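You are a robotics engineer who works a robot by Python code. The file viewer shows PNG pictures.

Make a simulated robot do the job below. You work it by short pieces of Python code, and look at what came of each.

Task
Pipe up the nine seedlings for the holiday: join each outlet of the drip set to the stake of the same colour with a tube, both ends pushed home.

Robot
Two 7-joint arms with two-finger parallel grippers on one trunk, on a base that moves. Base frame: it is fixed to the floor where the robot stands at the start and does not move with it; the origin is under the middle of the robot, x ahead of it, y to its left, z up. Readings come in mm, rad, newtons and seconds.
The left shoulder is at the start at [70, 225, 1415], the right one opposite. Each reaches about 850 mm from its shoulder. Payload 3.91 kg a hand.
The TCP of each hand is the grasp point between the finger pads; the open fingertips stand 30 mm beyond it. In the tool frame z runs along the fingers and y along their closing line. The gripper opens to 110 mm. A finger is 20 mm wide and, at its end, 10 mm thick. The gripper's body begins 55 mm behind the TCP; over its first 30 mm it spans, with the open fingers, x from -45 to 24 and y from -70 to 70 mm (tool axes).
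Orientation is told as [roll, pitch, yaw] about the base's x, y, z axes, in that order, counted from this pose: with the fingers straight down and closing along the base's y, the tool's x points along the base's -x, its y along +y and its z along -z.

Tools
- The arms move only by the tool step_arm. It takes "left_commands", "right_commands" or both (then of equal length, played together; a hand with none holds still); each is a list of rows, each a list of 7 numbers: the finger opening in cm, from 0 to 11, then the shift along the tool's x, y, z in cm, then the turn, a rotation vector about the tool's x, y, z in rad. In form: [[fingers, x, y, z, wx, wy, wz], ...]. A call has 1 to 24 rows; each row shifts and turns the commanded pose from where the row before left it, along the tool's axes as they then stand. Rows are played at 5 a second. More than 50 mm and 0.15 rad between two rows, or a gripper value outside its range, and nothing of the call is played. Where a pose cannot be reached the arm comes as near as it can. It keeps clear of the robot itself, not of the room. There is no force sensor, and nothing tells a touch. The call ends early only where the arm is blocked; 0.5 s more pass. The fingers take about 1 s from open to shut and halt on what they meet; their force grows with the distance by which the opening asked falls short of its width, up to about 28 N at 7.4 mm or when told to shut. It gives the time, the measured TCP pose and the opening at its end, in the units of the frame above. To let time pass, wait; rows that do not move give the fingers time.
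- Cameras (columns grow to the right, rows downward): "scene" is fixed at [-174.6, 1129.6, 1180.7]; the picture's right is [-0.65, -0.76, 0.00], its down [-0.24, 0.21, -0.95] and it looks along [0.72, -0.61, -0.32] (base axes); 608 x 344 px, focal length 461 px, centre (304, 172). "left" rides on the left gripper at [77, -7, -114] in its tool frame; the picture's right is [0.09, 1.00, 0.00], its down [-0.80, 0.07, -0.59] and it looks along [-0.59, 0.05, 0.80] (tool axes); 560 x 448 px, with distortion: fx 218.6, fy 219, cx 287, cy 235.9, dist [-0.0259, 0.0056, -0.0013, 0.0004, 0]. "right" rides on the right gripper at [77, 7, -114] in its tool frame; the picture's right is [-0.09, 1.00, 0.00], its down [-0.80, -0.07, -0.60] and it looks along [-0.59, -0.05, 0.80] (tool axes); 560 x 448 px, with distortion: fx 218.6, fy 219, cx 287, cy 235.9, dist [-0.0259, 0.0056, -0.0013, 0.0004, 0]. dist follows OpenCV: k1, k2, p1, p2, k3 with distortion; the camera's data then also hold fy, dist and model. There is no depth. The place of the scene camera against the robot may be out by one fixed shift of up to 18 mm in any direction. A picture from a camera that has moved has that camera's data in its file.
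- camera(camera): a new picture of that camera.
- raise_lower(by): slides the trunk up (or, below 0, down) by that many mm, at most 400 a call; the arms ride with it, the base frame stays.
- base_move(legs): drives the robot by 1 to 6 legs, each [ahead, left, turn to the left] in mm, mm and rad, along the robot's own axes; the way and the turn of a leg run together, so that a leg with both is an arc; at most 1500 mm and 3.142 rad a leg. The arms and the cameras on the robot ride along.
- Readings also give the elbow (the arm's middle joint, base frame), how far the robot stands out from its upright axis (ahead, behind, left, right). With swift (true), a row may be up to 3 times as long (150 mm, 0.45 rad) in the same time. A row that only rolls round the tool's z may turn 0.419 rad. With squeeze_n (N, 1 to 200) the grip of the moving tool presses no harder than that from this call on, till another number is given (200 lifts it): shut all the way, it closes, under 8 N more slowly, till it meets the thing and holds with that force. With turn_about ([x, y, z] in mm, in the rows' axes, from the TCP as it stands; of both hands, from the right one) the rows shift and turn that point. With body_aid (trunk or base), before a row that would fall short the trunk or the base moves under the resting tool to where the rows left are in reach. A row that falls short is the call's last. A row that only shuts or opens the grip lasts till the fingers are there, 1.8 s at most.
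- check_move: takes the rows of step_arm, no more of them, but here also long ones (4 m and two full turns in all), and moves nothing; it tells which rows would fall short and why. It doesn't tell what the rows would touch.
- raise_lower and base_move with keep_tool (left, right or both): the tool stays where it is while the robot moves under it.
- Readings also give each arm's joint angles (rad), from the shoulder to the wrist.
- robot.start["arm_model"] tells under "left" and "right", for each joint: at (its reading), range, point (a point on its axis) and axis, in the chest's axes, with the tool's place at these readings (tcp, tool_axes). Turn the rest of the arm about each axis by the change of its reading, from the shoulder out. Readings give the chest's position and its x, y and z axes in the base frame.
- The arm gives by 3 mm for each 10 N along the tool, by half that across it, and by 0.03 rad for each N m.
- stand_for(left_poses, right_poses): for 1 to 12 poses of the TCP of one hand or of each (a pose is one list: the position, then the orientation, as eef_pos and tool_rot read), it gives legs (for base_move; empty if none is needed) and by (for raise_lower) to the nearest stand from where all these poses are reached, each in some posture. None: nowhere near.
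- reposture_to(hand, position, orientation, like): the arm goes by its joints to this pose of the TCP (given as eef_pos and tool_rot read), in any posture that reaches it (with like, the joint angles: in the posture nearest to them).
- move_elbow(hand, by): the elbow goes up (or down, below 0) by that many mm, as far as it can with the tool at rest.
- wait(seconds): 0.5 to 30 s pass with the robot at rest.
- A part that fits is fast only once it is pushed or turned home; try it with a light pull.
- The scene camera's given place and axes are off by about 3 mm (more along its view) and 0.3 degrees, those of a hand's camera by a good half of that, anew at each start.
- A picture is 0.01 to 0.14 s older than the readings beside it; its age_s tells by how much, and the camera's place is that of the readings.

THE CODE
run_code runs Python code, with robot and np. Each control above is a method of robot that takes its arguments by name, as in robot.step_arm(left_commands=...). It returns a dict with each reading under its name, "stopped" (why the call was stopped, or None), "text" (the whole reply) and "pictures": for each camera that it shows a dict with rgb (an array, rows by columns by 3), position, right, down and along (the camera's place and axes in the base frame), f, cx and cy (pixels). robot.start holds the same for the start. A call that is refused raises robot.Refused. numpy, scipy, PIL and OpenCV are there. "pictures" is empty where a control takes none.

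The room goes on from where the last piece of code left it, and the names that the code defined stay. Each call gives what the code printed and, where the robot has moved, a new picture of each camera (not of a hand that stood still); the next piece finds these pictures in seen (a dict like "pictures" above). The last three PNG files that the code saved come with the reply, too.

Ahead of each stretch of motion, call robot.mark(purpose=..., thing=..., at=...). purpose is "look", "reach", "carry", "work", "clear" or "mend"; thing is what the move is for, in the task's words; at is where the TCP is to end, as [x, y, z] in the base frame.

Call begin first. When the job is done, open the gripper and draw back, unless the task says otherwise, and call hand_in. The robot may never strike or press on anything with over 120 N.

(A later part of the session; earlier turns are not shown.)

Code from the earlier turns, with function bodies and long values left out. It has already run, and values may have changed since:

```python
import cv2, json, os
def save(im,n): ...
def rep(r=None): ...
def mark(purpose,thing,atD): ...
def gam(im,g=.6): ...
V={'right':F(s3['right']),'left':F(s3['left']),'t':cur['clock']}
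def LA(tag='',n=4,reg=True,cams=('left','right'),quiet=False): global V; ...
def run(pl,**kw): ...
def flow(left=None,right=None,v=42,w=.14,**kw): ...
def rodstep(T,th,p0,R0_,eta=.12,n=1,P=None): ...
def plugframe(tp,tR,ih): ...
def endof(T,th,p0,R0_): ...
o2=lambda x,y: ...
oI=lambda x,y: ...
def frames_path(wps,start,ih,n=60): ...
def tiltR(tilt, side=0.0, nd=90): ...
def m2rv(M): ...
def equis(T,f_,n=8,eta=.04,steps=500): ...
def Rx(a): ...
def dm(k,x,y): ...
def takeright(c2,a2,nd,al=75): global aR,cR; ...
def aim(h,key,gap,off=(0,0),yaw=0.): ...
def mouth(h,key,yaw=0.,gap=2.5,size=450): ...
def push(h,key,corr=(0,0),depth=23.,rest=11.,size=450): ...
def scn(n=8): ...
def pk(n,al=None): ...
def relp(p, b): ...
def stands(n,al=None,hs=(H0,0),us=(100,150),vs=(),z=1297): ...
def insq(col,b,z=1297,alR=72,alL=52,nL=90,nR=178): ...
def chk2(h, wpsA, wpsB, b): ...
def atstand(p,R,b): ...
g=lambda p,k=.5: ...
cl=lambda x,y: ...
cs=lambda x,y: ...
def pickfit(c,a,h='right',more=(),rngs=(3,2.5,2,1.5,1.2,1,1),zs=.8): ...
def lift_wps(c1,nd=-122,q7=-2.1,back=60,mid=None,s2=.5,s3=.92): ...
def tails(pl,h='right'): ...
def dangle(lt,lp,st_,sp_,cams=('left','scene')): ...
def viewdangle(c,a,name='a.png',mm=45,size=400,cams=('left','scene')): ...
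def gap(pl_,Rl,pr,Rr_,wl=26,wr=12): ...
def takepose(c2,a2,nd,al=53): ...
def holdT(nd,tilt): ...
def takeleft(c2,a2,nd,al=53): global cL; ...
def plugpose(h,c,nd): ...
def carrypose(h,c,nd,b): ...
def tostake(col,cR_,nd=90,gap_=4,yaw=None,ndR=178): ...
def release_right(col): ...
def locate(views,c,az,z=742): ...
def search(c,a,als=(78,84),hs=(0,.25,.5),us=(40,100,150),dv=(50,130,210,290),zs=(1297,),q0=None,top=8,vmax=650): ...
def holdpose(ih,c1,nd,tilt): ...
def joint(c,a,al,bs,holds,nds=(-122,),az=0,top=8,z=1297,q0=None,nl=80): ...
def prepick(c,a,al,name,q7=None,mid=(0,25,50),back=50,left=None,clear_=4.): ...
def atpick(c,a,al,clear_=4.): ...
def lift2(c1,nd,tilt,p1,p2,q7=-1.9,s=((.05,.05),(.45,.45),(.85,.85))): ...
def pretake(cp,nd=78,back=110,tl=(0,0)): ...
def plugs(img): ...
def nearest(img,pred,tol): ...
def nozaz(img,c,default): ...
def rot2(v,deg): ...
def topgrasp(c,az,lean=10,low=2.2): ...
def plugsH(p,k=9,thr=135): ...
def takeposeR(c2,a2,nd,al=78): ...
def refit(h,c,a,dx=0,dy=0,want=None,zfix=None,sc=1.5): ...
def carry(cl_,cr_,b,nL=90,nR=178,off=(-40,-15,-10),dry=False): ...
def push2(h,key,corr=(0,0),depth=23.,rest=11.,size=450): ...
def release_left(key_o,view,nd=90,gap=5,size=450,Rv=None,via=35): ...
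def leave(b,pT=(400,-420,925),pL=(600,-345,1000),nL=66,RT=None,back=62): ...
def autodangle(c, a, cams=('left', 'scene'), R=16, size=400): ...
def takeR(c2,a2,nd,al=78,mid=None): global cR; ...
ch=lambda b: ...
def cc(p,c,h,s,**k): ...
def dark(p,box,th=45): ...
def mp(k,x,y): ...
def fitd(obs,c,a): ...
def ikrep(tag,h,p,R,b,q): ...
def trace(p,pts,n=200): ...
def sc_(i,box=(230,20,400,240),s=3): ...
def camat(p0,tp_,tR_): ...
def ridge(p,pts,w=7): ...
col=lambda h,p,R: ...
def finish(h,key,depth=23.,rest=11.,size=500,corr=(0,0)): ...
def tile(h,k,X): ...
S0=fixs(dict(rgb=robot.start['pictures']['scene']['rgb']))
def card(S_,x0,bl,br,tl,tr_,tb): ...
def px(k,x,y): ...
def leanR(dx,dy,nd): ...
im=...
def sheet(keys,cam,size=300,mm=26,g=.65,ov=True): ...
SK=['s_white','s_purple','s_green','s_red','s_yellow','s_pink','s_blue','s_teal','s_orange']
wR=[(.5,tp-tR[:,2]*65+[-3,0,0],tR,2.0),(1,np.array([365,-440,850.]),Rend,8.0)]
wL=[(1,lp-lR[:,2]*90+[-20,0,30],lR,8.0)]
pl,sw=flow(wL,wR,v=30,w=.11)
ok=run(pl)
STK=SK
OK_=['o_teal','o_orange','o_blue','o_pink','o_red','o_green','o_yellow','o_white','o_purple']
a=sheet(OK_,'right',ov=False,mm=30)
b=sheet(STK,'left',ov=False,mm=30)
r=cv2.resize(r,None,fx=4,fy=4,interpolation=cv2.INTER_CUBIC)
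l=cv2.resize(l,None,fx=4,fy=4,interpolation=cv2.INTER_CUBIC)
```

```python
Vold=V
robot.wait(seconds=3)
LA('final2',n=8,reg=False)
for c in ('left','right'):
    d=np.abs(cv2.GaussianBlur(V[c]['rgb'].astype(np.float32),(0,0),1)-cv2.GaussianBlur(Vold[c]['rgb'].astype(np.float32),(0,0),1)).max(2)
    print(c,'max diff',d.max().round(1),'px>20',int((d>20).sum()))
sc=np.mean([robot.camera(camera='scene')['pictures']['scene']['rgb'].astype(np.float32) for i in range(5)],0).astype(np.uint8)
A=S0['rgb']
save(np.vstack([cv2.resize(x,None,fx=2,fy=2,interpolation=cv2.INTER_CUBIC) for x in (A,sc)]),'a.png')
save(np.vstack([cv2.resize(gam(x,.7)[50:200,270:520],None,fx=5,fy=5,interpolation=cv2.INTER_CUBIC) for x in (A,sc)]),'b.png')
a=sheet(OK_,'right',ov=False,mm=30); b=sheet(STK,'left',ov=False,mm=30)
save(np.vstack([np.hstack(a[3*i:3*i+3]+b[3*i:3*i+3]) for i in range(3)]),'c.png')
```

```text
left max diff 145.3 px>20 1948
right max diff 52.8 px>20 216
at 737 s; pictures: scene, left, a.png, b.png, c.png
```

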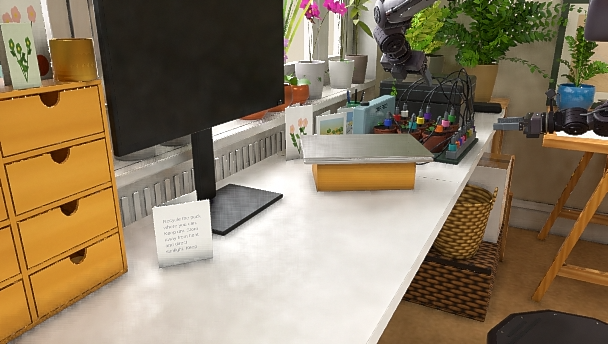

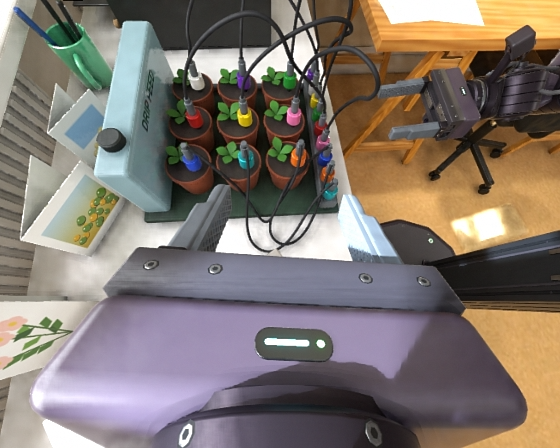

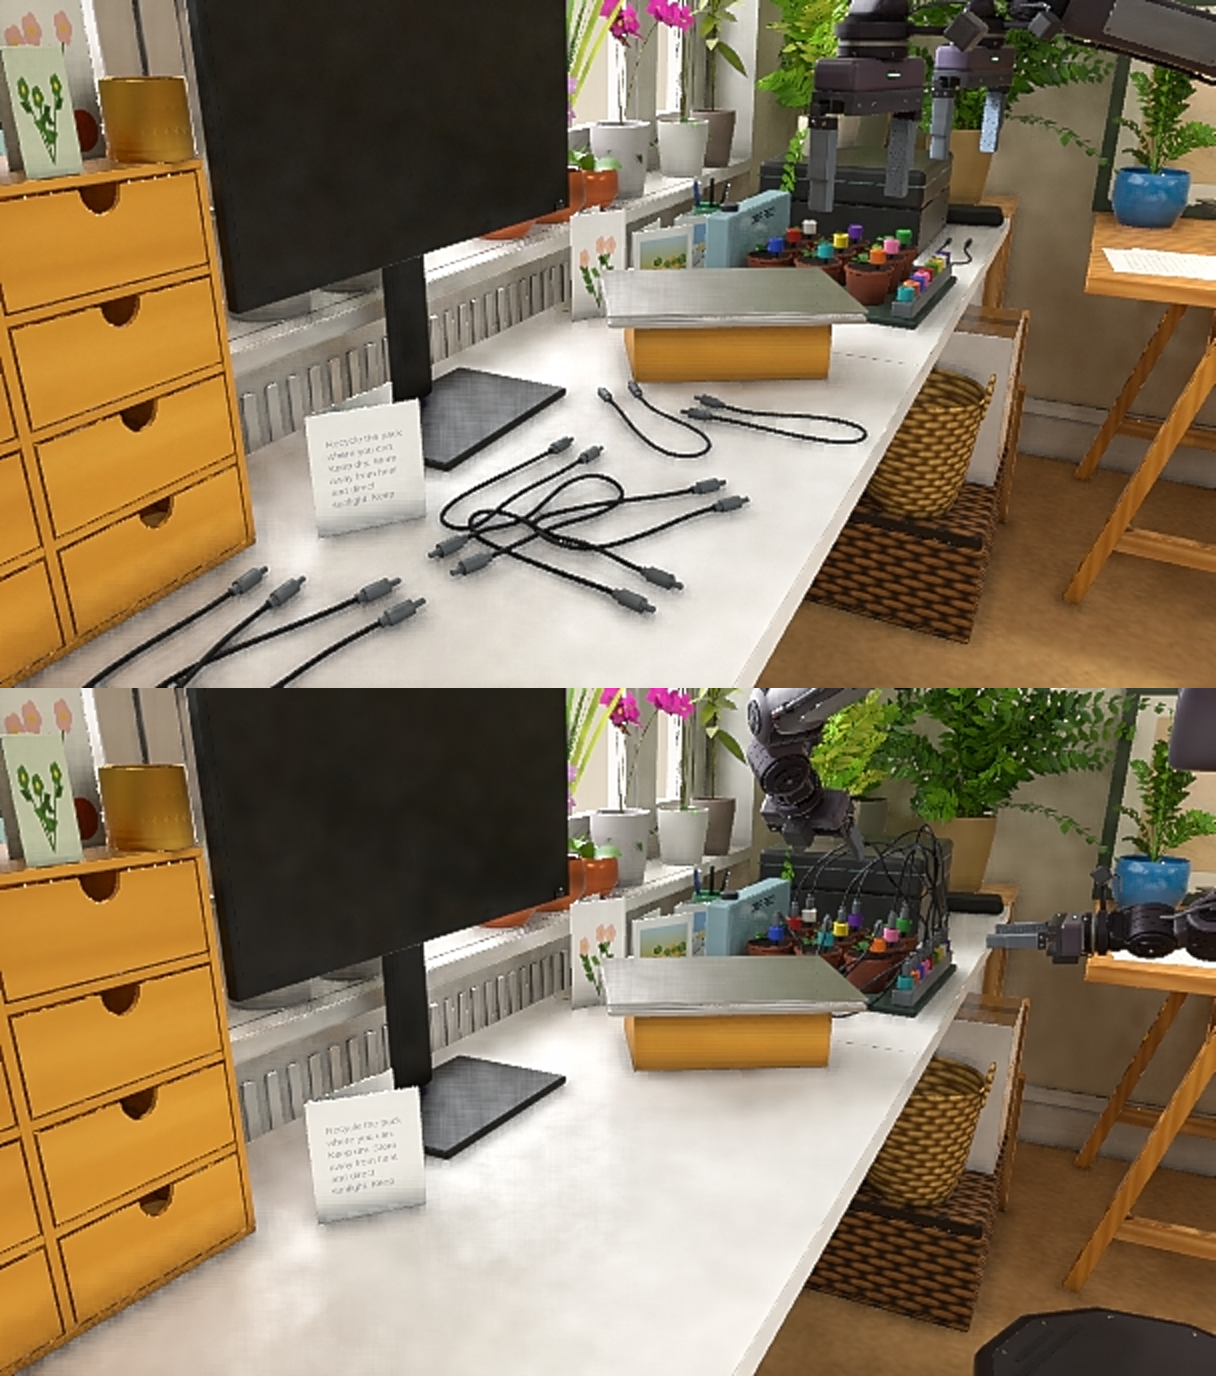

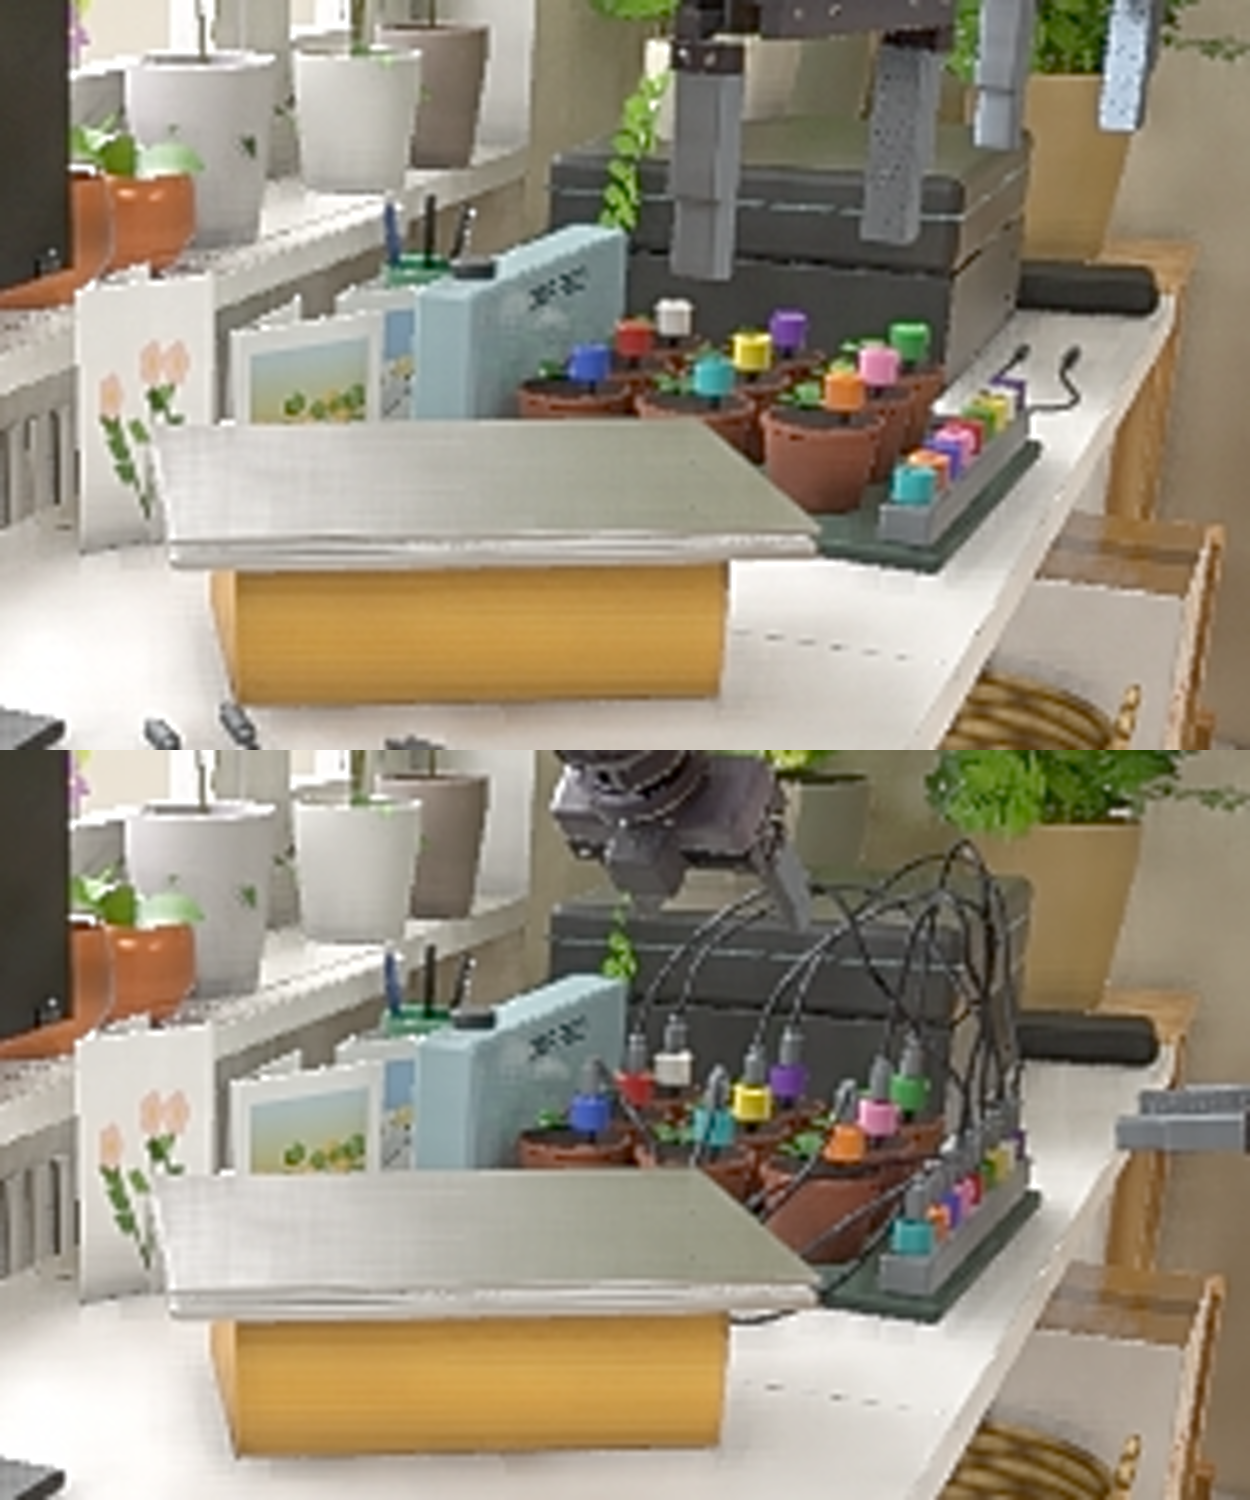

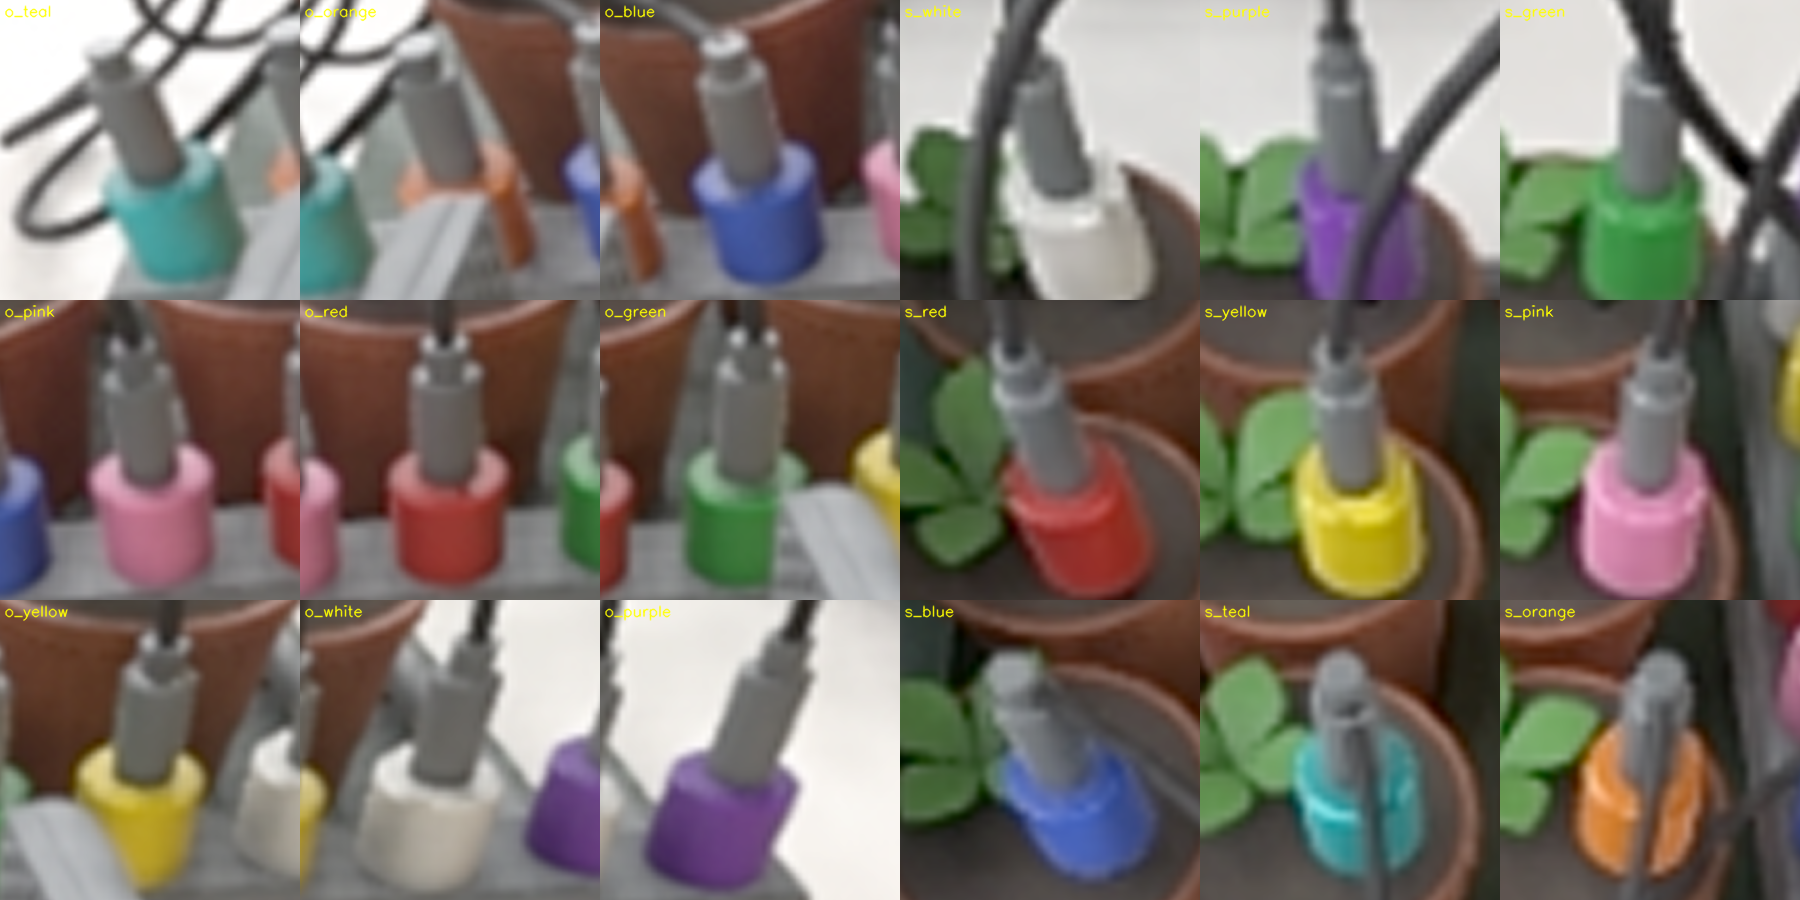

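Request:
hand_in()

```text
Handed in.
```

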